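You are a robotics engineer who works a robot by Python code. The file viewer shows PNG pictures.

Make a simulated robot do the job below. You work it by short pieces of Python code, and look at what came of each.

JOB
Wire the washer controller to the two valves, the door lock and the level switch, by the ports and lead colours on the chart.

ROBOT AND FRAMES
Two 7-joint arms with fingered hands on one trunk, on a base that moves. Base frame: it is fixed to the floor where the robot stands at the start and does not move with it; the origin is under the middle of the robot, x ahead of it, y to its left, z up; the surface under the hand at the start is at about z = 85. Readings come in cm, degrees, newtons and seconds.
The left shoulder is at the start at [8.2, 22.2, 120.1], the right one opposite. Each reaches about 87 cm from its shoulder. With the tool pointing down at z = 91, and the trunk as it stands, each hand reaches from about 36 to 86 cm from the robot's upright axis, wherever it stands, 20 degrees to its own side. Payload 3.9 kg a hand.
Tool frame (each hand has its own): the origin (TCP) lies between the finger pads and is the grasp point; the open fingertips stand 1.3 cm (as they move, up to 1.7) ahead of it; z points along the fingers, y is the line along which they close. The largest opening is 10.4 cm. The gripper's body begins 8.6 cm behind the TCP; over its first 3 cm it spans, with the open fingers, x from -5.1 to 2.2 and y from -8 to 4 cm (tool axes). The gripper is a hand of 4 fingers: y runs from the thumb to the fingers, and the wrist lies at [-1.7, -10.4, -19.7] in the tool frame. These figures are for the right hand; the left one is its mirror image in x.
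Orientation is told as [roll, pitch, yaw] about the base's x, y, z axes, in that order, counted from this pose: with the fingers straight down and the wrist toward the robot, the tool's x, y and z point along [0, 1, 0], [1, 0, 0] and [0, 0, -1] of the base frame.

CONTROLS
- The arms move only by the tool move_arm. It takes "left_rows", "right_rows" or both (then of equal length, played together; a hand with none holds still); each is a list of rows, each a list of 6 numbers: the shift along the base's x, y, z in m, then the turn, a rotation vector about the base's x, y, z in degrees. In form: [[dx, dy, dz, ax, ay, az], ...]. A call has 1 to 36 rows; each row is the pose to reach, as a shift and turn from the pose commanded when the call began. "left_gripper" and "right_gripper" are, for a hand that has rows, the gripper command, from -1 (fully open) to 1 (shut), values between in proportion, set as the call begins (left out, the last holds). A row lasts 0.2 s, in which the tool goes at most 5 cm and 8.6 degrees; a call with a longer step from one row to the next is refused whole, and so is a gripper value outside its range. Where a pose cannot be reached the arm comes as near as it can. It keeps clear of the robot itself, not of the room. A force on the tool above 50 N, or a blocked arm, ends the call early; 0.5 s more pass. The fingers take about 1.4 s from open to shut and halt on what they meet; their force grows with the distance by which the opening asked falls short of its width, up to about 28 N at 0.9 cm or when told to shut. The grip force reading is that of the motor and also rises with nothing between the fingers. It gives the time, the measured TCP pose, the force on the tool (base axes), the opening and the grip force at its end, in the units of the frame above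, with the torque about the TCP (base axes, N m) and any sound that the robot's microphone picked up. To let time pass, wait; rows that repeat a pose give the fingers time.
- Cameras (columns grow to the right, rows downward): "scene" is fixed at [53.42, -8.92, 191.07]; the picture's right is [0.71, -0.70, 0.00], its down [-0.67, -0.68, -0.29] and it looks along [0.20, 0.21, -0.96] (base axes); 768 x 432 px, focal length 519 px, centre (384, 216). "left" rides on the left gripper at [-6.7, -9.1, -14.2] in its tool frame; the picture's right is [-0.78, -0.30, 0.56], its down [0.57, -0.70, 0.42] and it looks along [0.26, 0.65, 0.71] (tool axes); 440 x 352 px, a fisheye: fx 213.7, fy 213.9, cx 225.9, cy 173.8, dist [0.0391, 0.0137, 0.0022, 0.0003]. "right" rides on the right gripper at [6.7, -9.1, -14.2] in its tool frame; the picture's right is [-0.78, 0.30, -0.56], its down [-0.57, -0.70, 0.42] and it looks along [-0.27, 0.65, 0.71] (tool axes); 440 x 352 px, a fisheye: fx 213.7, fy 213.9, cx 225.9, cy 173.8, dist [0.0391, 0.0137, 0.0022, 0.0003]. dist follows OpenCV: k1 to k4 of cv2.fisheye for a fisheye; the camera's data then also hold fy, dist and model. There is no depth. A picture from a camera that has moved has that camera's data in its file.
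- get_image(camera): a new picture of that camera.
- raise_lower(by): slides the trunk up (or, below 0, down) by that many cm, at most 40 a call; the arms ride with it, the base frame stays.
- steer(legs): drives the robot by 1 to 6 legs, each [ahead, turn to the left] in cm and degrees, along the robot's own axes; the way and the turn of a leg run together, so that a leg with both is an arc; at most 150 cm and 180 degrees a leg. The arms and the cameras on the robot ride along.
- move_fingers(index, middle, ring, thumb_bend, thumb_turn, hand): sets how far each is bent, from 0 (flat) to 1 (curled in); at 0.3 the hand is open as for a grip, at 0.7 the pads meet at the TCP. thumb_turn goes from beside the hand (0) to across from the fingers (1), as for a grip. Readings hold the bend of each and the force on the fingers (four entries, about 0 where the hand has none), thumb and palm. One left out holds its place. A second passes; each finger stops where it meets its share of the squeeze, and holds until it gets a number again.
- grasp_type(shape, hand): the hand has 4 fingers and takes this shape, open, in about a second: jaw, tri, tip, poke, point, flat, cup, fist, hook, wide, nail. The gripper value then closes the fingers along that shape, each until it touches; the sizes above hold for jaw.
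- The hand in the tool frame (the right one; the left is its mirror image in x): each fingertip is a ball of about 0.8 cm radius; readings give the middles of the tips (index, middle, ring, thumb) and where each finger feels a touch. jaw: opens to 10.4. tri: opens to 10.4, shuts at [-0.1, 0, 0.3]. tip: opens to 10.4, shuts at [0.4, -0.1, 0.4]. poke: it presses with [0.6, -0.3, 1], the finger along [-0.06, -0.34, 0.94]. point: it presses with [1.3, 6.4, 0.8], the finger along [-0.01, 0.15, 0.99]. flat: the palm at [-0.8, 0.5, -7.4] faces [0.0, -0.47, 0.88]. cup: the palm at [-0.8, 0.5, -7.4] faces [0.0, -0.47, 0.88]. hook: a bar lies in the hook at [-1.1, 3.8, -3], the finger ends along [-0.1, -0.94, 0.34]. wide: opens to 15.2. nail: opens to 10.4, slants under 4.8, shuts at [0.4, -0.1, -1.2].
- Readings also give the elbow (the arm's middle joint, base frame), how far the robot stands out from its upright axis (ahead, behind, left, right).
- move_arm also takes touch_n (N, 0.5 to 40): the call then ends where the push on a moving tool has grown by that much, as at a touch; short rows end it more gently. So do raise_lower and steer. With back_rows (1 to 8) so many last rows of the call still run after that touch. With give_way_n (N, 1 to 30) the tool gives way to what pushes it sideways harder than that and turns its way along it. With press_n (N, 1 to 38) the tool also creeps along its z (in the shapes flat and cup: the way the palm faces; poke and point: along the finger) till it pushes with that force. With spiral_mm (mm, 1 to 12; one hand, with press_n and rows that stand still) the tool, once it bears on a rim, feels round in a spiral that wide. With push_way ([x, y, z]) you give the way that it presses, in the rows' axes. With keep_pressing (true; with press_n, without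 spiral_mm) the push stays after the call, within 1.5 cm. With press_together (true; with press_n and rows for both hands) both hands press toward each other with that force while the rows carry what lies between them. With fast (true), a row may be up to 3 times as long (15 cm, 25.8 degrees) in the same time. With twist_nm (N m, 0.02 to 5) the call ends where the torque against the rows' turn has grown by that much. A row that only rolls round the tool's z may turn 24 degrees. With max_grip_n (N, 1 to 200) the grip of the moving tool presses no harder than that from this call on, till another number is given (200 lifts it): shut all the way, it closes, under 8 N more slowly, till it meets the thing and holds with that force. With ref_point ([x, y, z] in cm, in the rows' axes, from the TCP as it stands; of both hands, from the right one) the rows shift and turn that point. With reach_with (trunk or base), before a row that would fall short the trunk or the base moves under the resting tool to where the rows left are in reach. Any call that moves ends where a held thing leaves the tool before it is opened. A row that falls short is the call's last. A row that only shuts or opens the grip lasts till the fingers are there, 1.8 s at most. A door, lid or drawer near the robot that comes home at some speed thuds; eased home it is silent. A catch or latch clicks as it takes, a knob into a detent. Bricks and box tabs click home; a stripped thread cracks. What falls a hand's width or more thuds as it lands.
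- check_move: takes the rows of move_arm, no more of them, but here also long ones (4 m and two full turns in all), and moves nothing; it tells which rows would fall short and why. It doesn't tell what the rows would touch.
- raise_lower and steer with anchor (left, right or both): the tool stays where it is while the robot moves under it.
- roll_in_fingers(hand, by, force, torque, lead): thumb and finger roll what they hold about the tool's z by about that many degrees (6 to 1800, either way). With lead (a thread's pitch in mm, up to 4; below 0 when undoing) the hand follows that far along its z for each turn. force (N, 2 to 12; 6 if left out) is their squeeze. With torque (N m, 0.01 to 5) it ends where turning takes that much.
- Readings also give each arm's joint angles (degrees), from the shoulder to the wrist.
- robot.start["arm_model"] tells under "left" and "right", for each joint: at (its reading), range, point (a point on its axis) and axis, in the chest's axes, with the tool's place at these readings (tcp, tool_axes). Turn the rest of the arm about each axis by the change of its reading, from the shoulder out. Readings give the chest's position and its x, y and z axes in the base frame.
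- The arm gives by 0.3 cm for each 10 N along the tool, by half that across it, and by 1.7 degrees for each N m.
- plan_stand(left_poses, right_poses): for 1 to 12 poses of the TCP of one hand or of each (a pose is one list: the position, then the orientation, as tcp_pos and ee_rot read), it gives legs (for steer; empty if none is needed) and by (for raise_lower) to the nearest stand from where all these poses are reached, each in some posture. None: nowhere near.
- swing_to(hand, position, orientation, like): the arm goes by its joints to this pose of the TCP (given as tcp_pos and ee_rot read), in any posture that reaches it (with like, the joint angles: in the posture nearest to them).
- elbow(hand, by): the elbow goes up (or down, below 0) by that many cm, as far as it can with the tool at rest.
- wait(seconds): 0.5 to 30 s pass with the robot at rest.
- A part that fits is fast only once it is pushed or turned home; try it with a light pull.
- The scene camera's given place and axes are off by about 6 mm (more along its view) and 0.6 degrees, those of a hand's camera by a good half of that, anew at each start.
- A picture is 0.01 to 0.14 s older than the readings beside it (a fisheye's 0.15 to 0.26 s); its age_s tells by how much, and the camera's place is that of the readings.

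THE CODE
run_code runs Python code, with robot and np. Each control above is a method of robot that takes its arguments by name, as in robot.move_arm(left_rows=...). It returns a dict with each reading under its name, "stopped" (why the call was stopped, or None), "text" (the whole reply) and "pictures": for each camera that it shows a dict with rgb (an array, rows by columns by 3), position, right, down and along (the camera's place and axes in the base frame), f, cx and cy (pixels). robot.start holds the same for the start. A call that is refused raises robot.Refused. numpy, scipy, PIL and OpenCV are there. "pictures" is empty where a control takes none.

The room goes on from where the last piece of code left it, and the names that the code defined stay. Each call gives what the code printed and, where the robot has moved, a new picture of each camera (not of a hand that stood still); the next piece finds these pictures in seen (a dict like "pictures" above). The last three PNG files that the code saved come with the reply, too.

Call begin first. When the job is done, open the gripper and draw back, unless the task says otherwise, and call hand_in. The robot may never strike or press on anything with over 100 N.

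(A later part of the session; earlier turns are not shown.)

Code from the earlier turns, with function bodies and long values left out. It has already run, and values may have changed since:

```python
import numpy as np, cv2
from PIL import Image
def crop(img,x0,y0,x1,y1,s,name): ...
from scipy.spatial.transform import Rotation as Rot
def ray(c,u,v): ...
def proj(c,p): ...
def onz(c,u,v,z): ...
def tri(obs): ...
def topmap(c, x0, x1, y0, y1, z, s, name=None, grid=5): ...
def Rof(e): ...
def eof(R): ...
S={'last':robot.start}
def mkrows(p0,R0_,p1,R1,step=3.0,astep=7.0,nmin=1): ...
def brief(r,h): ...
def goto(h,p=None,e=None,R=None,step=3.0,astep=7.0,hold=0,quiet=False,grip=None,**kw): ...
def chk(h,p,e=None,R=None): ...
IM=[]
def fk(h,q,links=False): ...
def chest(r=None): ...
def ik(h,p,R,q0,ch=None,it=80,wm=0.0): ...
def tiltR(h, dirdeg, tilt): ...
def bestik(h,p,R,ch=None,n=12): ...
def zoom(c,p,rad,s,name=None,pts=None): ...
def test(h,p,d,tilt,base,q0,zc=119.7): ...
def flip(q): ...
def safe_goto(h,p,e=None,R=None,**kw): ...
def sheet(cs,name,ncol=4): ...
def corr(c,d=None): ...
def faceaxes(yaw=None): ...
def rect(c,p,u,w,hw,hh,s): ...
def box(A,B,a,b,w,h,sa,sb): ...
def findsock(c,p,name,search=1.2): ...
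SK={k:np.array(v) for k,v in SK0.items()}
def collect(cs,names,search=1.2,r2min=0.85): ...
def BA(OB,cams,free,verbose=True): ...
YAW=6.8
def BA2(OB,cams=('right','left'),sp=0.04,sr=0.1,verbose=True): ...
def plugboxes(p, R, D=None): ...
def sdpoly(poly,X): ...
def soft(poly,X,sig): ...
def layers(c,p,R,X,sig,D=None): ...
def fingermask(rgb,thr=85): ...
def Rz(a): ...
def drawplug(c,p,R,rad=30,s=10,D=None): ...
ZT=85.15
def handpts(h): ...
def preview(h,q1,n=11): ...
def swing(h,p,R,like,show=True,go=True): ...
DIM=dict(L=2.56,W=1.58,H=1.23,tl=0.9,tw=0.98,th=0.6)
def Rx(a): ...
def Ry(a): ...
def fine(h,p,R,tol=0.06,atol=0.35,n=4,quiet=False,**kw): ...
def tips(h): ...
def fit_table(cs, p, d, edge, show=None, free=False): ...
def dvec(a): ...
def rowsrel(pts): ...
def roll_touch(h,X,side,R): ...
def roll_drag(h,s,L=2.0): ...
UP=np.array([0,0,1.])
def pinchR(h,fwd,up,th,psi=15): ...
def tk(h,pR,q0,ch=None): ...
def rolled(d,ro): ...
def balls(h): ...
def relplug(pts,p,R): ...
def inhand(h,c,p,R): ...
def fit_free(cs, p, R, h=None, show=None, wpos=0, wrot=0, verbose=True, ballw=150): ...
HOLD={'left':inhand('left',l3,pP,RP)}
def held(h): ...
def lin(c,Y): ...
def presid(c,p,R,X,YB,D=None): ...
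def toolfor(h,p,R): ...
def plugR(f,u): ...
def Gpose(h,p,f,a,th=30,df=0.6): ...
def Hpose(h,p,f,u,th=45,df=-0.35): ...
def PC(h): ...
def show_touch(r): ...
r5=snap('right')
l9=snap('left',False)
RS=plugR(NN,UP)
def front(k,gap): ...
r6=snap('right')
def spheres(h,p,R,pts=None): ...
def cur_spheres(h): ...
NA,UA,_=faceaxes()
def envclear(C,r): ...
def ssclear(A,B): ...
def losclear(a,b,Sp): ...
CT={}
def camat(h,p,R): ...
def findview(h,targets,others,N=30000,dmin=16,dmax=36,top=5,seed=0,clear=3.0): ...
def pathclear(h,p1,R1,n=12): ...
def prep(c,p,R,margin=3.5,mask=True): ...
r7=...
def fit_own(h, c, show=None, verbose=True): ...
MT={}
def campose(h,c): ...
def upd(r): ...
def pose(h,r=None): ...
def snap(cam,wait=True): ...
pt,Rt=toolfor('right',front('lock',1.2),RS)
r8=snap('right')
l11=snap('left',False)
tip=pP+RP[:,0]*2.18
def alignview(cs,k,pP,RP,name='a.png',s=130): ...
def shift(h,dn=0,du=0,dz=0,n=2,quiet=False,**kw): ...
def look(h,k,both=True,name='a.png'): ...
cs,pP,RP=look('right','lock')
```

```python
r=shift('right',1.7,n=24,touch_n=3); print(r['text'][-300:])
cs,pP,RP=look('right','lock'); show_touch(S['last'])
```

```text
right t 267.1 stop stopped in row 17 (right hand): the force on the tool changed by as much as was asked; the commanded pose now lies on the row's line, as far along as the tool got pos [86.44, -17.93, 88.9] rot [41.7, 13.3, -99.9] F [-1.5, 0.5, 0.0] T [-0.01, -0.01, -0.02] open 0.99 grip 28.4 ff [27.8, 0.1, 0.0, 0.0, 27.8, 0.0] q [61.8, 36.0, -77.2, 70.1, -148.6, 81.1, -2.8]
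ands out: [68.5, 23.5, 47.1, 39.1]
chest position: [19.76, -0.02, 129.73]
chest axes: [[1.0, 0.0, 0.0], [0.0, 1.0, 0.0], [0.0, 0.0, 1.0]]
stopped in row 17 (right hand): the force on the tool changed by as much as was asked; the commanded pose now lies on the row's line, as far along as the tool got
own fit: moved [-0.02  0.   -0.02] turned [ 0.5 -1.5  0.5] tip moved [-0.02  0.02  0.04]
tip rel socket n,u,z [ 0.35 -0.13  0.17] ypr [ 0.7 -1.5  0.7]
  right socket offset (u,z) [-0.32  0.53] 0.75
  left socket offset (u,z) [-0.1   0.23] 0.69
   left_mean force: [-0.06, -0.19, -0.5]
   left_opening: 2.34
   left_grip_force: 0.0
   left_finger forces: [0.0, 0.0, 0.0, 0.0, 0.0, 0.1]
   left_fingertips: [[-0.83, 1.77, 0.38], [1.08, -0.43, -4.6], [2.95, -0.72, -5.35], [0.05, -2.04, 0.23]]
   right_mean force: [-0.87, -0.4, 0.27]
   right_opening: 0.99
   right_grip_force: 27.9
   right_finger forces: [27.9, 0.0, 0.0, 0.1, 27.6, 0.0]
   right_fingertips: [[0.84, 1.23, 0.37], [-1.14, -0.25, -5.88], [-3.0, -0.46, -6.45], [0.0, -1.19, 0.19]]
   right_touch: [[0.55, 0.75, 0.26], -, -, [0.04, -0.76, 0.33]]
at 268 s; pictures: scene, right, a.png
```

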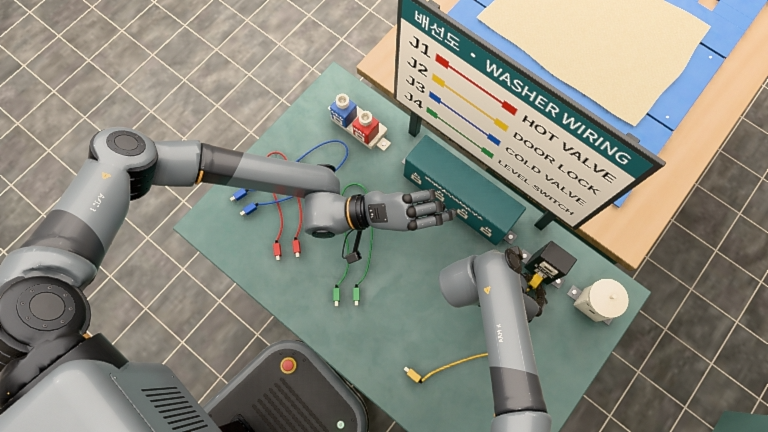

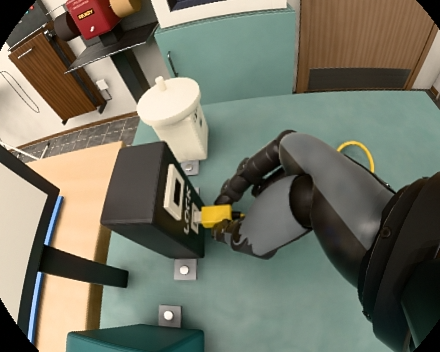

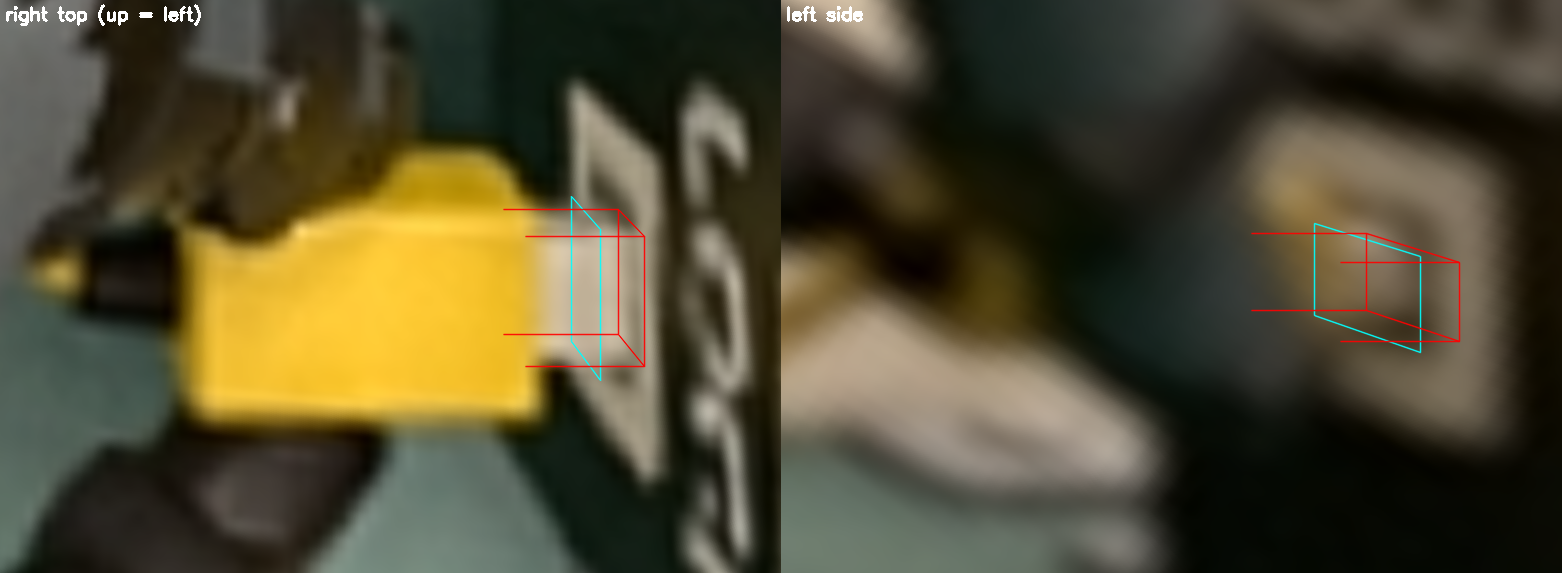

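```python
r=shift('right',1.0,n=16,touch_n=9)
cs,pP,RP=look('right','lock'); show_touch(S['last'])
```

```text
right t 271.3 stop stopped in row 16 (right hand): the force on the tool changed by as much as was asked; the commanded pose now lies on the row's line, as far along as the tool got pos [86.73, -17.94, 88.88] rot [41.5, 13.3, -100.0] F [-2.9, -0.2, -0.3] T [-0.02, -0.03, -0.04] open 1.0 grip 28.2 ff [28.9, 0.0, 0.1, 0.0, 28.7, 0.1] q [63.8, 35.2, -80.2, 68.0, -146.2, 79.6, -2.1]
own fit: moved [-0.05 -0.02 -0.01] turned [-0.7  0.8 -1.6] tip moved [-0.05 -0.08 -0.04]
tip rel socket n,u,z [ 0.55 -0.09 -0.06] ypr [-1.6  1.  -0.5]
  right socket offset (u,z) [-0.15 -0.04] 0.78
  left socket offset (u,z) [-0.39  0.36] 0.68
   left_mean force: [0.48, 0.21, -0.17]
   left_opening: 2.34
   left_grip_force: 0.2
   left_finger forces: [0.0, 0.1, 0.0, 0.0, 0.2, 0.0]
   left_fingertips: [[-0.83, 1.77, 0.38], [1.08, -0.43, -4.6], [2.95, -0.72, -5.35], [0.05, -2.04, 0.23]]
   right_mean force: [-3.42, -0.12, -0.05]
   right_opening: 1.0
   right_grip_force: 27.7
   right_finger forces: [28.8, 0.1, 0.0, 0.1, 28.9, 0.0]
   right_fingertips: [[0.84, 1.23, 0.37], [-1.14, -0.25, -5.88], [-3.0, -0.46, -6.45], [0.0, -1.27, 0.24]]
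   right_touch: [[0.57, 0.82, 0.26], -, -, [0.21, -0.81, 0.29]]
at 272 s; pictures: scene, right, a.png
```

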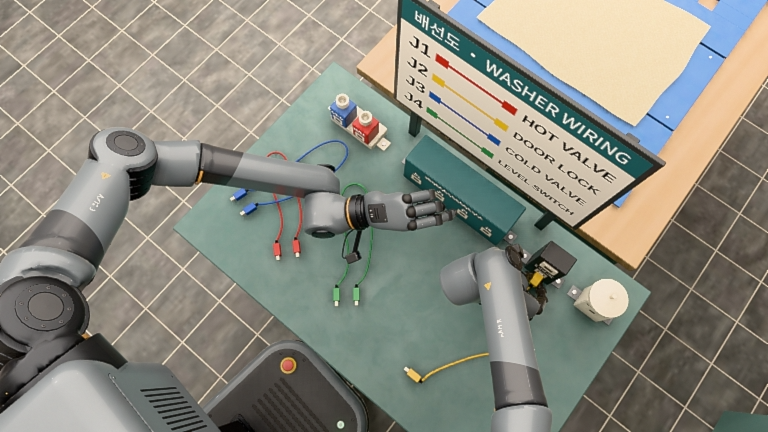

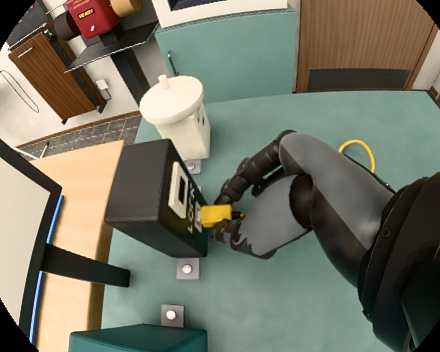

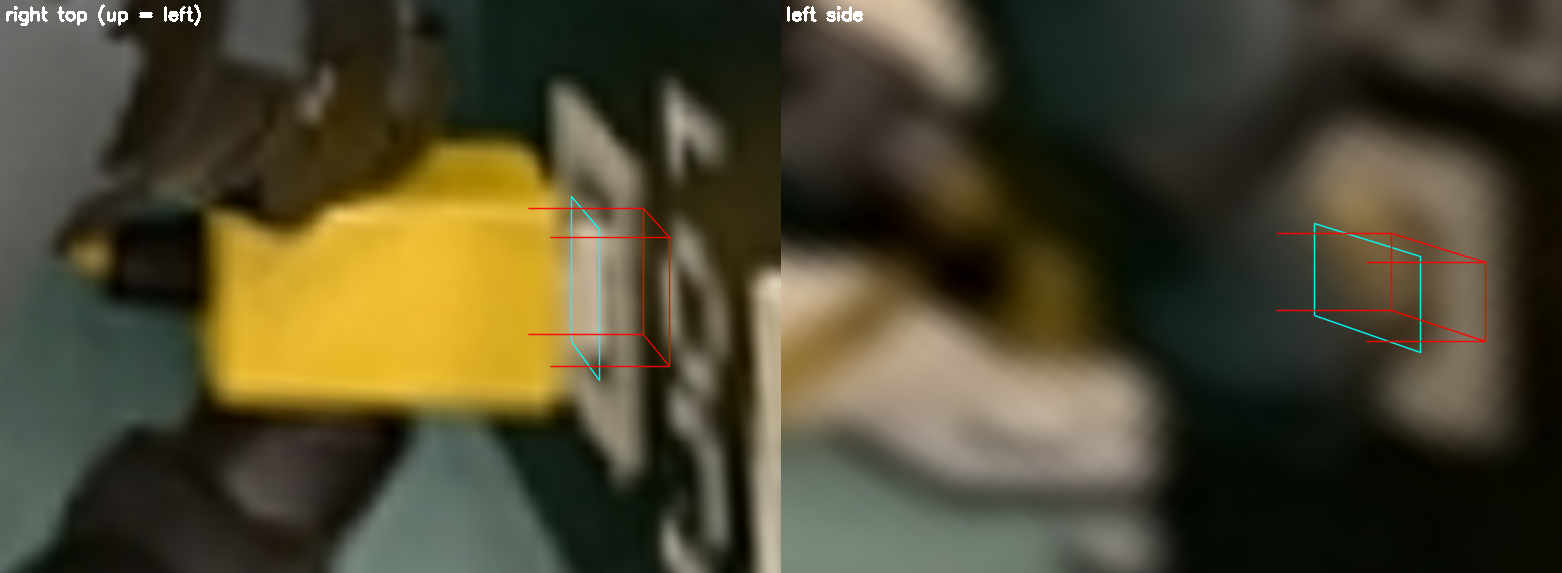

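```python
r=upd(robot.move_arm(right_rows=[[0]*6]*12,press_n=16,push_way=list(NA))); brief(r,'right'); print(r['text'][-500:])
cs,pP,RP=look('right','lock'); show_touch(S['last'])
```

```text
right t 274.3 stop None pos [87.47, -17.89, 89.0] rot [41.3, 13.3, -100.3] F [-15.9, -1.5, 0.5] T [0.03, -0.05, 0.02] open 1.0 grip 27.6 ff [28.8, 0.0, 0.0, 0.0, 28.7, 0.0] q [64.1, 33.8, -79.9, 65.2, -145.8, 78.9, -3.3]
0.14, -1.26, 0.25]]
right_touch: [[0.58, 0.8, 0.25], -, -, [0.12, -0.71, 0.3]]
right_joint angles: [64.1, 33.8, -79.9, 65.2, -145.8, 78.9, -3.3]
right_elbow: [54.48, -30.6, 121.04]
right joints allow a turn about the tool's z of: [240.0, -80.0]
trunk travel left (down, up): [-75.2, 18.8]
robot x, y, heading: [19.76, 0.35, -0.2]
stands out: [69.4, 23.5, 47.0, 37.9]
chest position: [19.52, 0.0, 129.92]
chest axes: [[1.0, -0.0004, 0.0024], [0.0004, 1.0, 0.0003], [-0.0024, -0.0003, 1.0]]
heard: snap
own fit: moved [-0.12 -0.   -0.03] turned [-1.5 -0.4 -0.2] tip moved [-0.12 -0.01 -0.01]
tip rel socket n,u,z [ 1.04 -0.1  -0.  ] ypr [-0.3 -0.  -1.3]
  right socket offset (u,z) [-0.12 -0.09] 0.78
  left socket offset (u,z) [-0.76  0.61] 0.83
   left_mean force: [-0.36, -0.11, -0.09]
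   left_opening: 2.34
   left_grip_force: 0.1
   left_finger forces: [0.0, 0.0, 0.1, 0.0, 0.0, 0.0]
   left_fingertips: [[-0.83, 1.77, 0.38], [1.08, -0.43, -4.6], [2.95, -0.72, -5.35], [0.05, -2.04, 0.23]]
   right_mean force: [-15.46, -2.04, 0.01]
   right_opening: 1.0
   right_grip_force: 28.2
   right_finger forces: [28.9, 0.0, 0.1, 0.0, 28.7, 0.1]
   right_fingertips: [[0.84, 1.23, 0.37], [-1.14, -0.25, -5.88], [-3.0, -0.46, -6.45], [-0.14, -1.26, 0.25]]
   right_touch: [[0.6, 0.8, 0.38], -, -, [0.11, -0.68, 0.23]]
at 275 s; pictures: scene, right, a.png
```

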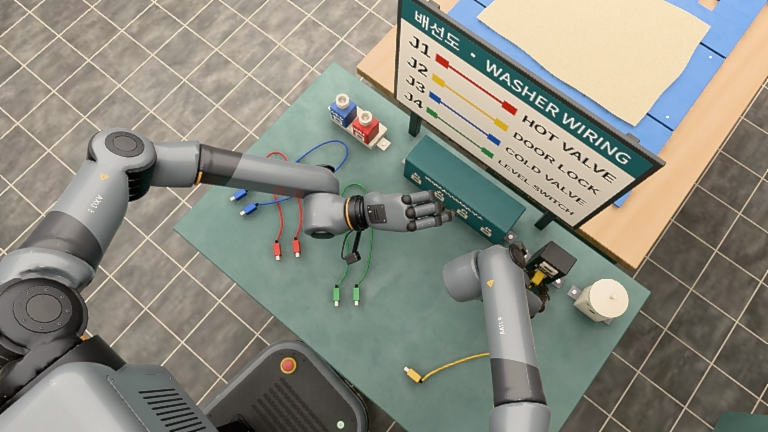

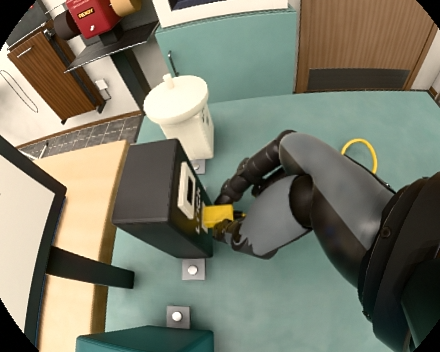

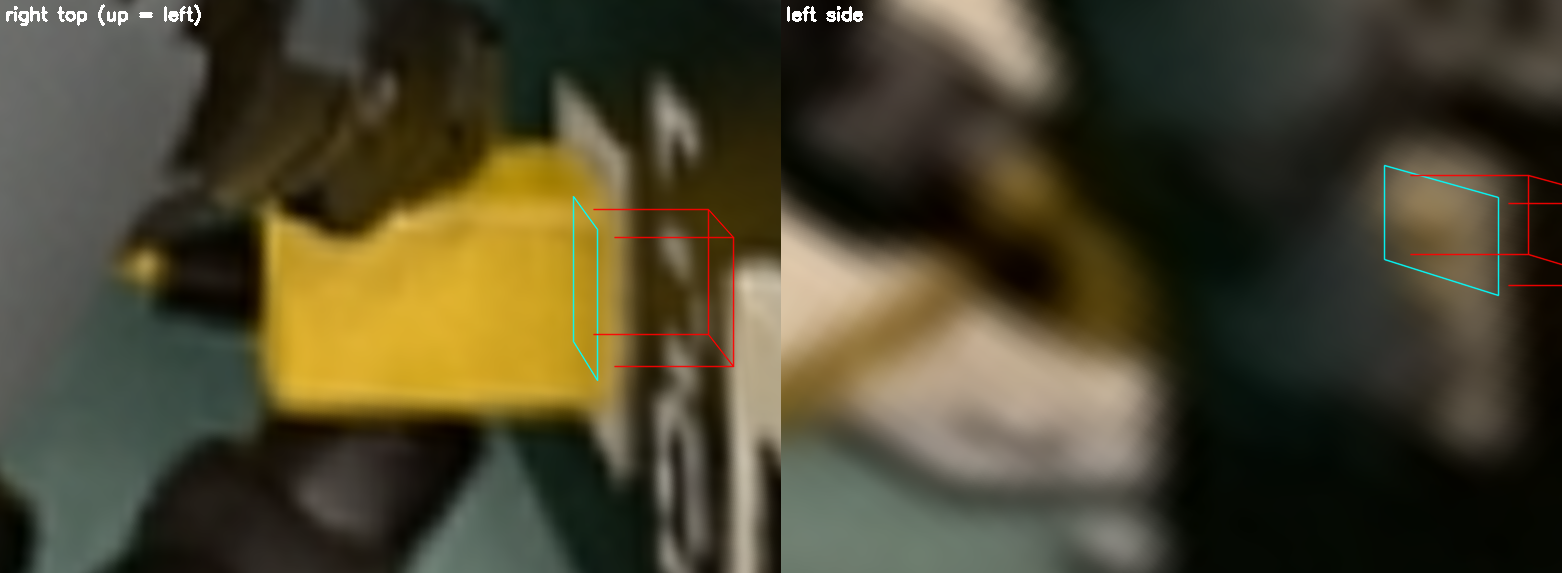

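```python
def brief(r,h):
    print(h,'t',r['clock'],'stop',(r['stopped'] or '')[:90],'pos',r[h+'_tcp_pos'],'rot',r[h+'_ee_rot'],'F',r[h+'_ft_force'],'open',r[h+'_opening'],'ff',r[h+'_finger forces'],'q',r[h+'_joint angles'])
    for l in r['text'].split('\n'):
        if 'heard' in l.lower(): print('   >>',l)
_upd0=upd
def upd(r):
    for l in r['text'].split('\n'):
        if 'heard' in l.lower(): print('   !!',r.get('clock'),l)
    return _upd0(r)
def meanF(h):
    r=upd(robot.wait(seconds=0.8)); F=np.array(r.get(h+'_mean force',r[h+'_ft_force'])); return np.array([F@NA,F@UA,F[2]])
def unload(h,target=0.0):
    for i in range(10):
        F=meanF(h); print('  F n,u,z',np.round(F,1),'n',round(pose(h)[0]@NA,2))
        if F[0]>target-0.8: break
        shift(h,max(-0.3,(F[0]-target)*0.035),quiet=True)
    return F
unload('right',2.0)
```

```text
F n,u,z [-15.7   0.2   0.3] n 84.56
  F n,u,z [-11.4   0.6  -0. ] n 84.54
  F n,u,z [-6.8 -0.1 -0.2] n 84.55
  F n,u,z [-2.5 -0.8 -0. ] n 84.5
  F n,u,z [ 2.3 -2.1  0.1] n 84.37
at 282 s; pictures: scene, left
```

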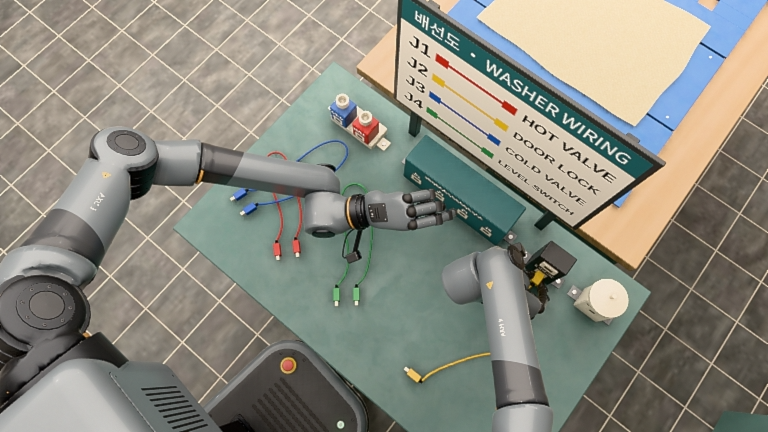

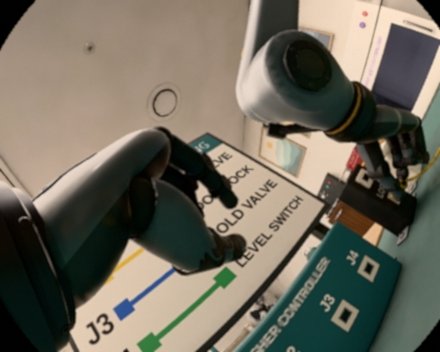

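```python
def release(h,k):
    shift(h,0.55,quiet=True); print(' F',np.round(meanF(h),1))
    shift(h,-0.35,quiet=True); print(' F',np.round(meanF(h),1))
    r=upd(robot.move_arm(**{h+'_rows':[[0]*6]*4,h+'_gripper':0.45})); print(' open',r[h+'_opening'],r[h+'_finger forces'],r['stopped'])
    r=shift(h,-1.0,0,2.5,n=6,touch_n=4)
    r=shift(h,-3.0,0,3,n=4,quiet=True)
    c=snap(h); cc=corr(c)
    pp,RR=fit_free([cc],SK[k]-NA*1.28,RS,None,show='a.png',wpos=150,wrot=3)
    d=findsock(cc,SK[k],k,0.5)
    print('shoulder to face',round((SK[k]-pp)@NA-1.28,2))
    return c
c=release('right','lock')
```

```text
F [-6.3 -2.9 -0.2]
 F [-0.7 -1.8 -0.2]
 open 3.16 [0.0, 0.0, 0.1, 0.0, 0.0, 0.0] None
right t 288.9 stop  pos [86.26, -18.06, 91.44] rot [41.5, 13.4, -100.0] F [-0.1, 0.2, 0.1] open 3.16 ff [0.0, 0.0, 0.0, 0.0, 0.0, 0.0] q [65.4, 38.8, -79.9, 73.8, -144.5, 82.5, -1.8]
fit moved [ 0.41  0.03 -0.05  2.37 -3.39  1.31] rms 16.0 p [ 88.32 -17.9   88.88] ypr [ 8.1 -3.7  1.9]
shoulder to face -0.41
at 291 s; pictures: scene, right, a.png
```

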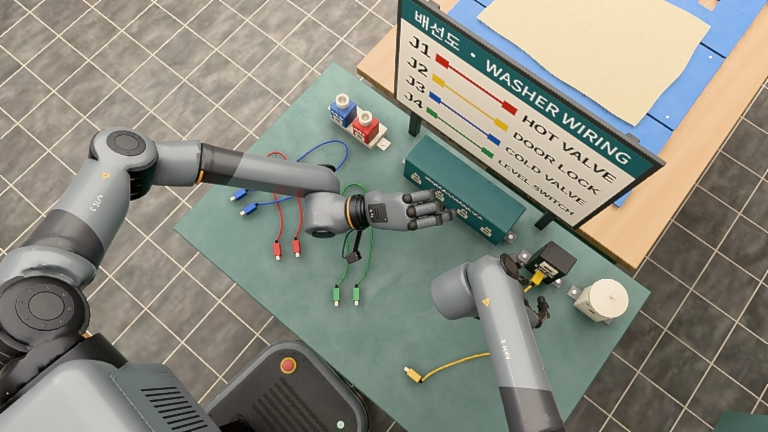

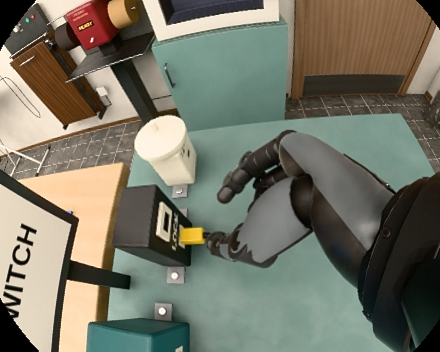

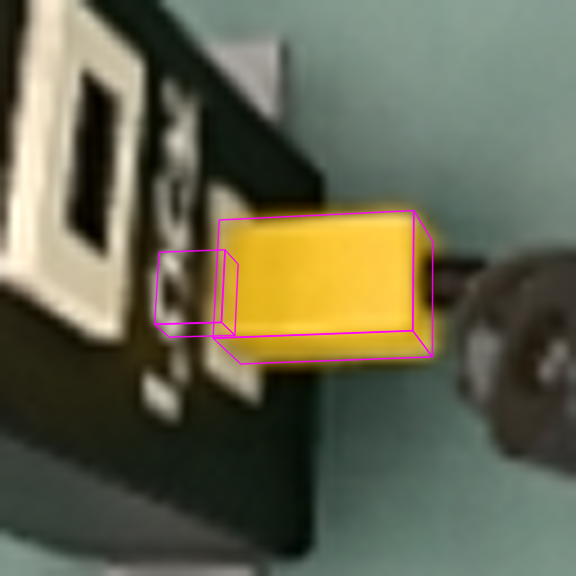

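```python
def HR(h,d,ro):
    f,a,u=rolled(d,ro); return Hpose(h,[0,0,0],f,u)[1]
def cgoto(h,p,R,mine=1.0,mino=2.0,**kw):
    me,mo=pathclear(h,p,R)
    if me<mine or mo<mino: raise RuntimeError('not clear')
    r=safe_goto(h,p,R=R,**kw)
    if r is None: raise RuntimeError('not in reach')
    return r
p0,Rc=pose('right')
cgoto('right',[78,-22,102],Rc)
cgoto('right',[68,-28,106],HR('right',100,-45))
c=snap('right'); s_=snap('scene',False)
topmap(corr(c),45,95,-40,20,86,16,'a.png');
```

```text
path clear: room 4.9 other arm 7.6 q [  69.   61.  -77.  106. -137.   94.    2.] m 21 e 0.0
right t 292.1 stop  pos [78.06, -21.85, 101.88] rot [41.5, 13.3, -100.0] F [0.1, 0.2, -0.3] open 3.16 ff [0.0, 0.0, 0.0, 0.0, 0.1, 0.0] q [69.4, 61.0, -77.5, 106.2, -136.9, 94.0, 1.7]
path clear: room 11.8 other arm 18.6 q [  59.   84.  -75.   82.  -56.   78. -145.] m 27 e 0.0
right t 295.5 stop  pos [67.91, -28.06, 106.19] rot [29.4, 55.4, -10.8] F [-0.7, -0.5, -0.3] open 3.16 ff [0.0, 0.1, 0.1, 0.0, 0.0, 0.0] q [56.1, 84.1, -71.4, 82.2, -56.4, 78.4, -144.9]
at 296 s; pictures: scene, right, a.png
```

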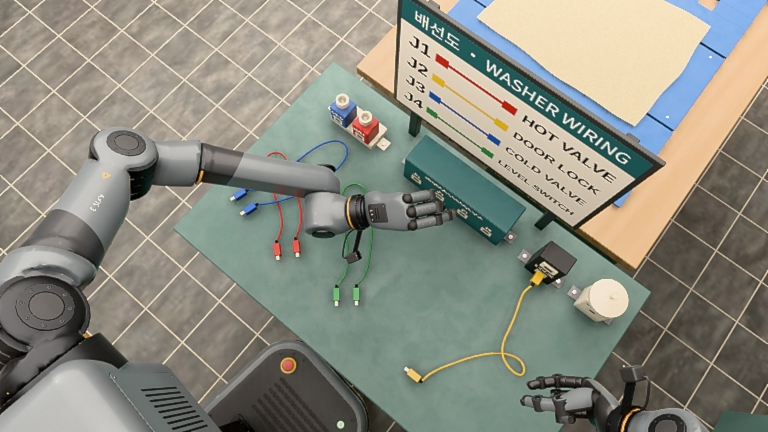

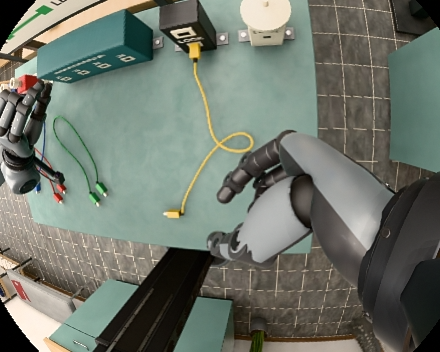

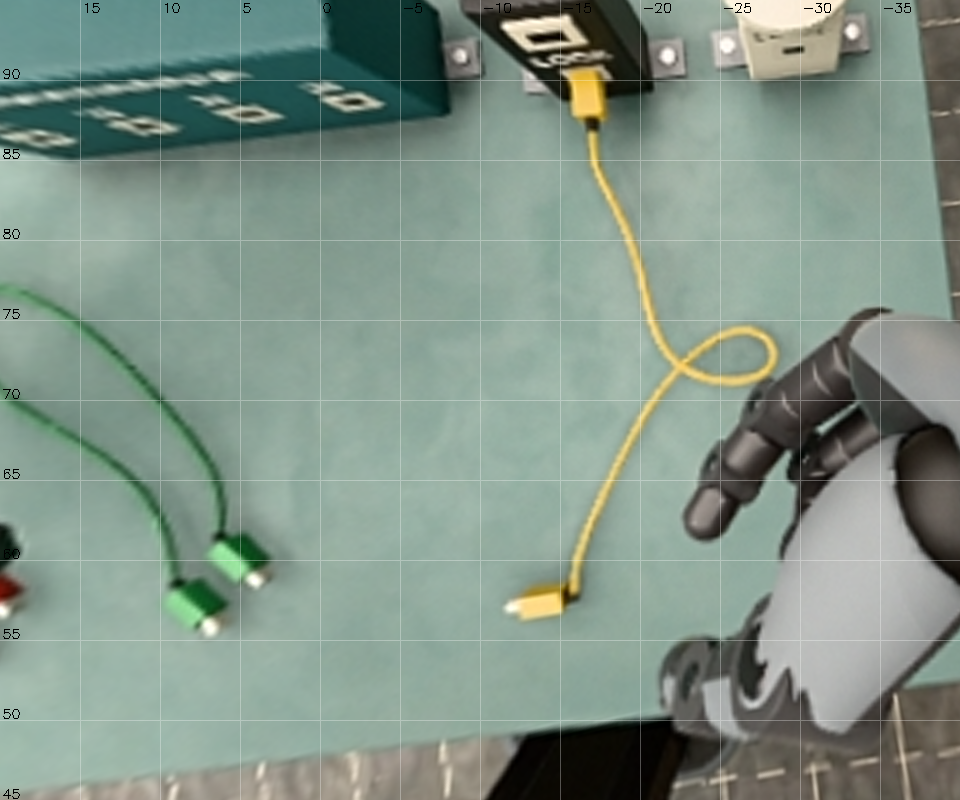

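```python
YB=fit_table([corr(c)],[57.4,-13.8],100,True,'b.png',free=True)
pG,RG=Gpose('left',np.r_[YB[:2],86.15],dvec(YB[2]),UP)
print(tk('left',(pG,RG),[9,8,-68,98,-26,-81,123]))
p0,Rc=pose('left')
cgoto('left',[70,3,104],Rof([-20,-40,10]))
cgoto('left',pG+[1,1,5],RG)
l=snap('left')
YB=fit_table([corr(l)],YB,YB[2],True,'a.png')
```

```text
plug [ 57.53 -14.06  96.54  85.95  -2.67  90.1 ] rms 17.5
e0.0 m29 [-2, 6, -66, 102, -29, -73, 105] el[27, 23, 101]
path clear: room 8.4 other arm 26.3 q [ 12.  40. -61. 123. -48. -64.  99.] m 21 e 0.0
left t 298.2 stop  pos [70.05, 3.13, 103.98] rot [-20.1, -39.8, 10.3] F [-0.2, -0.1, 0.8] open 2.34 ff [0.1, 0.0, 0.0, 0.0, 0.1, 0.0] q [12.9, 40.2, -61.2, 122.4, -47.8, -64.2, 99.4]
path clear: room 5.0 other arm 16.9 q [  4.   9. -66. 110. -23. -81. 104.] m 32 e 0.0
left t 300.4 stop  pos [58.34, -12.01, 91.32] rot [-28.4, 9.8, 23.8] F [-0.3, 0.3, -0.1] open 2.34 ff [0.1, 0.1, 0.1, 0.1, 0.1, 0.0] q [3.6, 8.3, -66.3, 110.2, -23.3, -81.0, 103.4]
plug [ 57.44 -14.2   98.97  85.94  -0.    89.99] rms 10.4
at 301 s; pictures: scene, left, b.png, a.png
```

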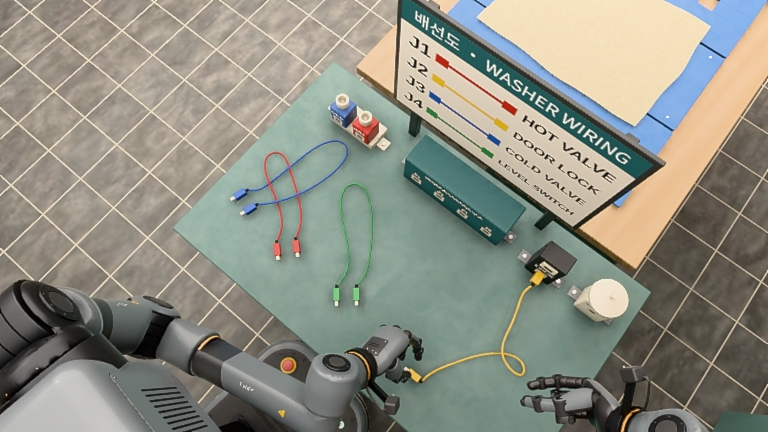

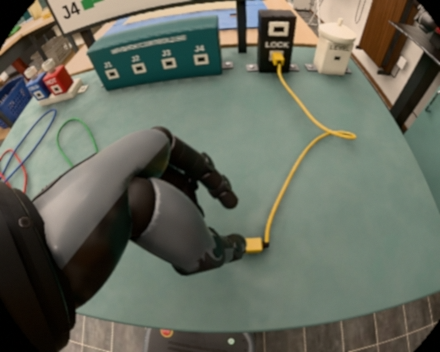

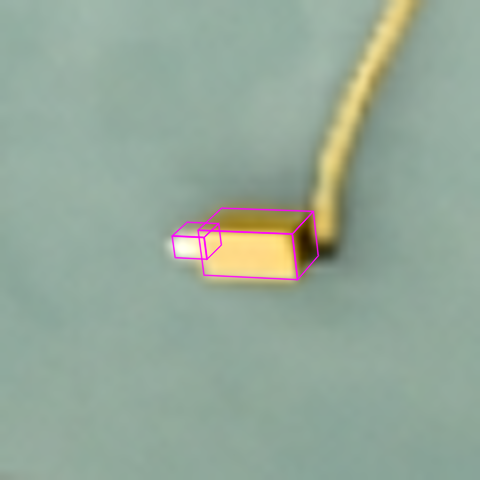

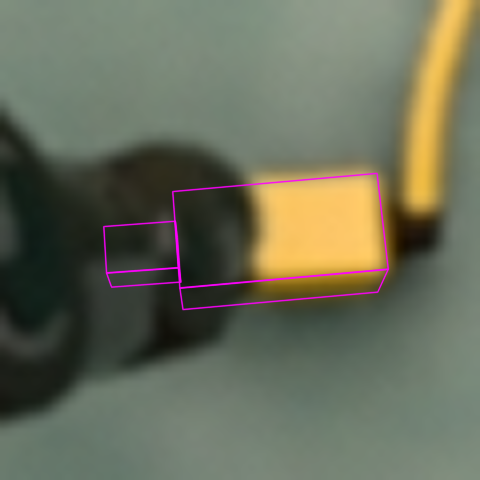

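```python
def pick_down(h,X,df=0.6,zb=86.2,edge=True,posef=None):
    posef=posef or (lambda X:Gpose(h,np.r_[X[:2],zb],dvec(X[2]),UP,df=df))
    pG,RG=posef(X)
    goto(h,pG+[0,0,1.9],R=RG,quiet=True,step=1.5)
    c=snap(h); X=fit_table([corr(c)],X,X[2],edge)
    pG,RG=posef(X)
    goto(h,pG+[0,0,0.9],R=RG,quiet=True,step=0.6)
    r=goto(h,pG,R=RG,touch_n=3,step=0.15)
    c=snap(h); X=fit_table([corr(c)],X,X[2],edge,'a.png')
    b=(balls(h)-np.r_[X[:2],ZT])@Rz(X[2]); print('balls (f,l,height)',np.round(b,2).tolist(),S['last'][h+'_finger forces'])
    return X,b
YB,b=pick_down('left',YB)
```

```text
plug [ 57.29 -14.21  97.84  85.94  -0.03  89.12] rms 7.9
left t 305.0 stop  pos [57.0, -13.27, 86.4] rot [-28.6, 10.3, 25.1] F [-0.6, -0.4, -0.1] open 2.34 ff [0.0, 0.0, 0.1, 0.0, 0.1, 0.0] q [2.2, 7.9, -68.9, 102.3, -26.4, -75.1, 109.9]
plug [ 57.31 -14.15  97.66  85.94  -0.04  89.52] rms 7.0
balls (f,l,height) [[0.65, -1.72, 0.94], [0.31, 2.15, 1.33]] [0.0, 0.0, 0.0, 0.0, 0.1, 0.1]
at 306 s; pictures: scene, left, a.png
```

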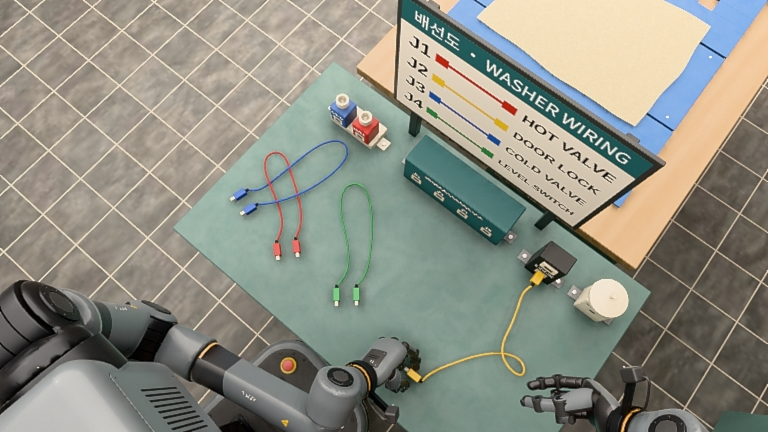

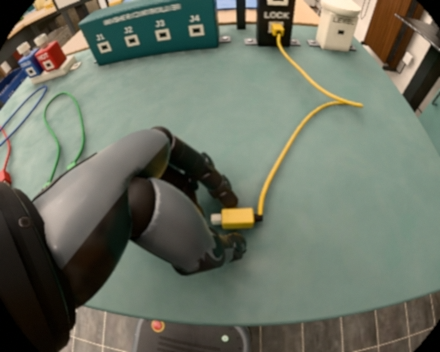

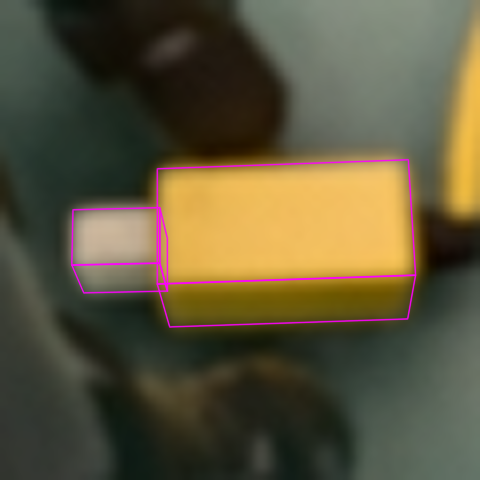

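```python
def pick_close(h,X,b,df=0.6,hz=1.03,edge=True,lift=6,grip=15):
    m=b.mean(0); d=Rz(X[2])@np.array([df-m[0],0.05*np.sign(b[1,1])-m[1],hz-m[2]])
    upd(robot.move_arm(**{h+'_rows':rowsrel([d/2,d])}))
    r=upd(robot.move_arm(**{h+'_rows':[[0]*6]*7,h+'_gripper':1},max_grip_n=grip)); print('closed',r[h+'_opening'],r[h+'_finger forces'],r['stopped'])
    c=snap(h); z=ZT+0.03+(DIM['W'] if edge else DIM['H'])/2
    HOLD[h]=inhand(h,c,np.r_[X[:2],z],Rz(X[2])@Rx(90 if edge else 0))
    pP,RP=fit_own(h,c); HOLD[h]=inhand(h,c,pP,RP)
    p0,Rc=pose(h); r=goto(h,p0+[0,0,lift],step=0.8,quiet=True); print(r['stopped'],r[h+'_finger forces'])
    c=snap(h); pP,RP=fit_own(h,c,'a.png'); HOLD[h]=inhand(h,c,pP,RP); print('balls in plug',relplug(tips(h)[[0,3]],*HOLD[h]).tolist())
pick_close('left',YB,b)
```

```text
closed 0.77 [14.0, 0.1, 0.0, 0.1, 13.9, 0.0] None
own fit: moved [ 0.   -0.08 -0.22] turned [-2.4 -3.5  2.7] tip moved [-0.    0.03 -0.09]
None [14.8, 0.1, 0.0, 0.0, 14.8, 0.1]
own fit: moved [ 0.   -0.01 -0.02] turned [7.2 3.3 1. ] tip moved [-0.    0.03 -0.14]
balls in plug [[0.53, 0.28, 1.41], [0.71, 0.27, -1.03]]
at 312 s; pictures: scene, left, a.png
```

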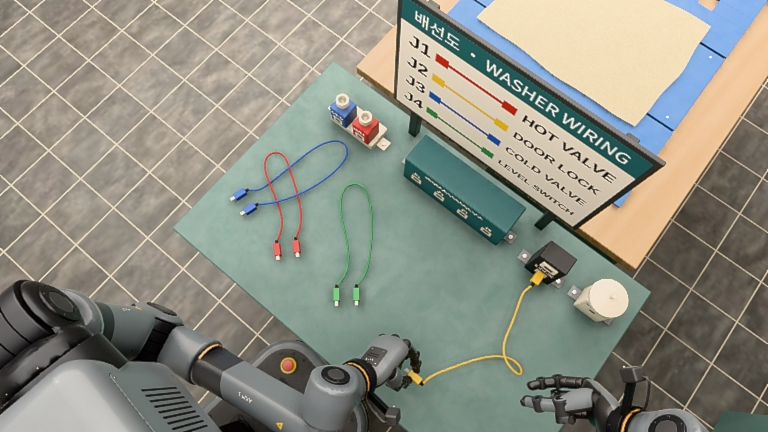

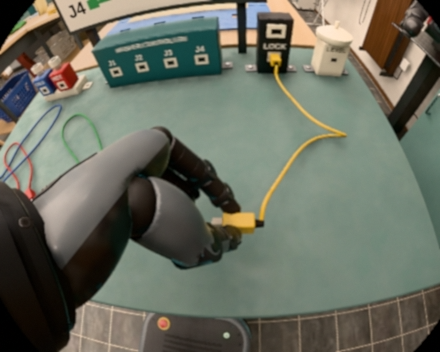

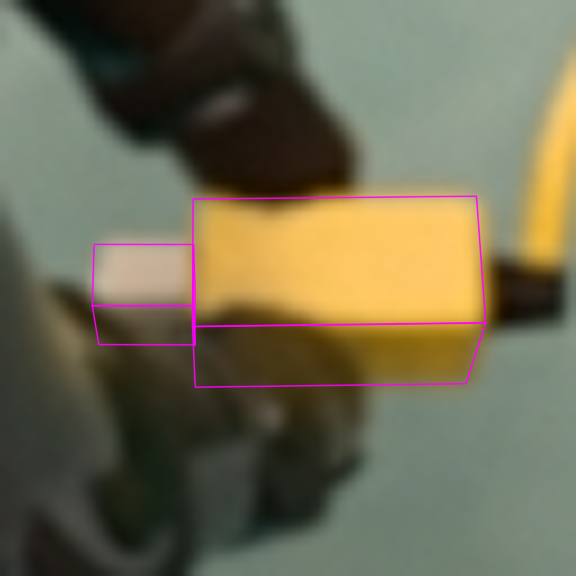

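```python
f,a,u=rolled(100,-45)
pt,Rt=toolfor('left',[67,-5,100.],plugR(f,u))
cgoto('left',pt,Rt,step=1.5,astep=4)
l=snap('left'); r_=snap('right',False)
zoom(corr(l),held('left')[0],80,6,'a.png');
```

```text
path clear: room 6.8 other arm 17.9 q [ 10.  29. -68. 108. -69. -65. 131.] m 36 e 0.0
left t 314.6 stop  pos [66.73, -3.87, 100.28] rot [-48.5, -36.1, 30.9] F [0.4, 0.3, 1.0] open 0.74 ff [14.5, 0.0, 0.0, 0.0, 14.6, 0.1] q [9.6, 29.2, -68.4, 108.4, -69.0, -64.8, 131.8]
at 315 s; pictures: scene, left, a.png
```

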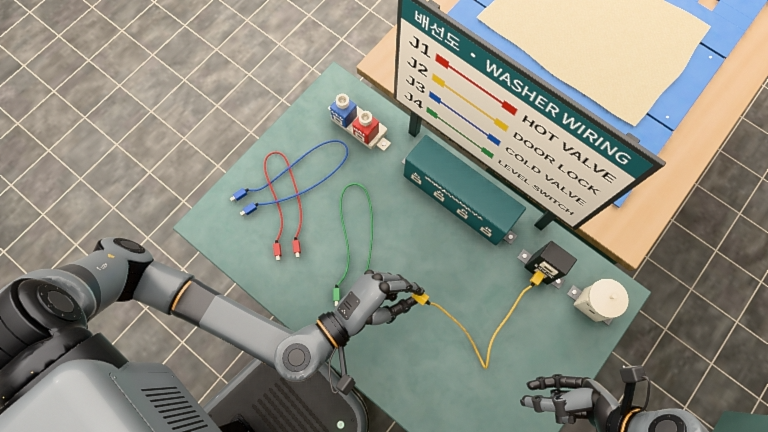

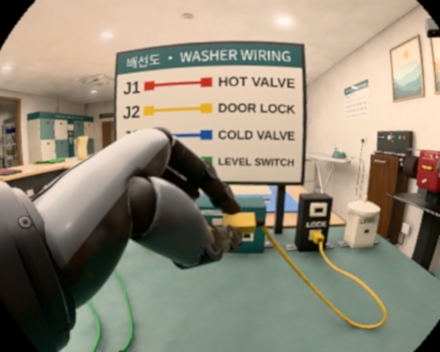

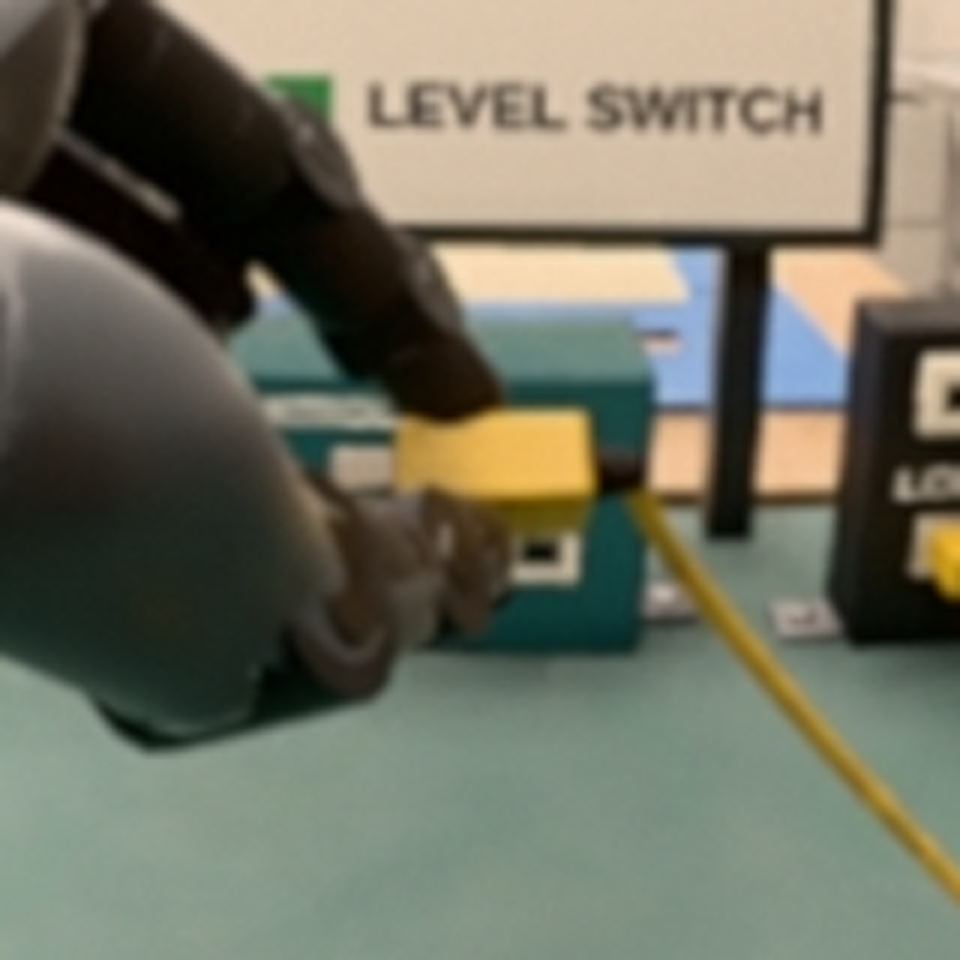

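```python
def other(h): return 'left' if h=='right' else 'right'
def stereo(h,holder,p,R,show='a.png',ballw=30):
    a=snap(h); b=snap(other(h),False)
    pP,RP=fit_free([corr(a),corr(b)],p,R,holder,show=show,wpos=40,wrot=3,ballw=ballw)
    if holder: HOLD[holder]=inhand(holder,a if holder==h else b,pP,RP)
    return pP,RP
def hand_approach(H,df=-0.4,dz=0.08,th=45):
    G=other(H); upd(robot.move_arm(**{H+'_rows':[[0]*6]*2,H+'_gripper':0.48}))
    pP,RP=held(G); pH,RH=Hpose(H,pP,RP[:,0],RP[:,2],th=th,df=df)
    cgoto(H,pH-RH[:,2]*7,RH,mino=0.5,quiet=True)
    pP,RP=stereo(H,G,*held(G),show='b.png')
    pH,RH=Hpose(H,pP+dz*RP[:,2],RP[:,0],RP[:,2],th=th,df=df)
    goto(H,pH-RH[:,2]*2.5,R=RH,step=1.5,quiet=True); snap(H)
    r=goto(H,pH,R=RH,step=0.4,touch_n=3)
    a=snap(H); b=snap(G,False)
    print('forces',S['last']['left_finger forces'],S['last']['right_finger forces'])
    bb=relplug(balls(H),pP,RP); print('receiver balls in plug',bb.tolist())
    Image.fromarray(np.hstack([drawplug(corr(c),pP,RP,32,9) for c in (a,b)])).save('a.png')
    return pP,RP,bb
pP,RP,bb=hand_approach('right')
```

```text
path clear: room 12.3 other arm 5.1 q [  65.   62.  -76.   81.  -64.   71. -124.] m 44 e 0.0
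fit moved [-0.08 -0.12  0.11 -3.83 -0.18  1.03] rms 16.9 p [ 66.92  -5.07 100.13] ypr [101.    3.9  45.5]
 balls in plug [[0.51, 0.24, 1.3], [0.64, 0.1, -1.03]]
right t 322.0 stop  pos [66.99, -5.88, 100.41] rot [21.8, 54.2, -15.5] F [-0.7, 0.5, -0.1] open 2.55 ff [0.0, 0.0, 0.0, 0.0, 0.0, 0.0] q [66.5, 59.8, -80.0, 89.0, -70.8, 65.8, -114.3]
forces [14.9, 0.1, 0.0, 0.1, 15.0, 0.0] [0.0, 0.1, 0.0, 0.0, 0.0, 0.1]
receiver balls in plug [[-0.39, -1.96, -0.06], [-0.21, 2.38, 0.21]]
at 323 s; pictures: scene, right, b.png, a.png
```

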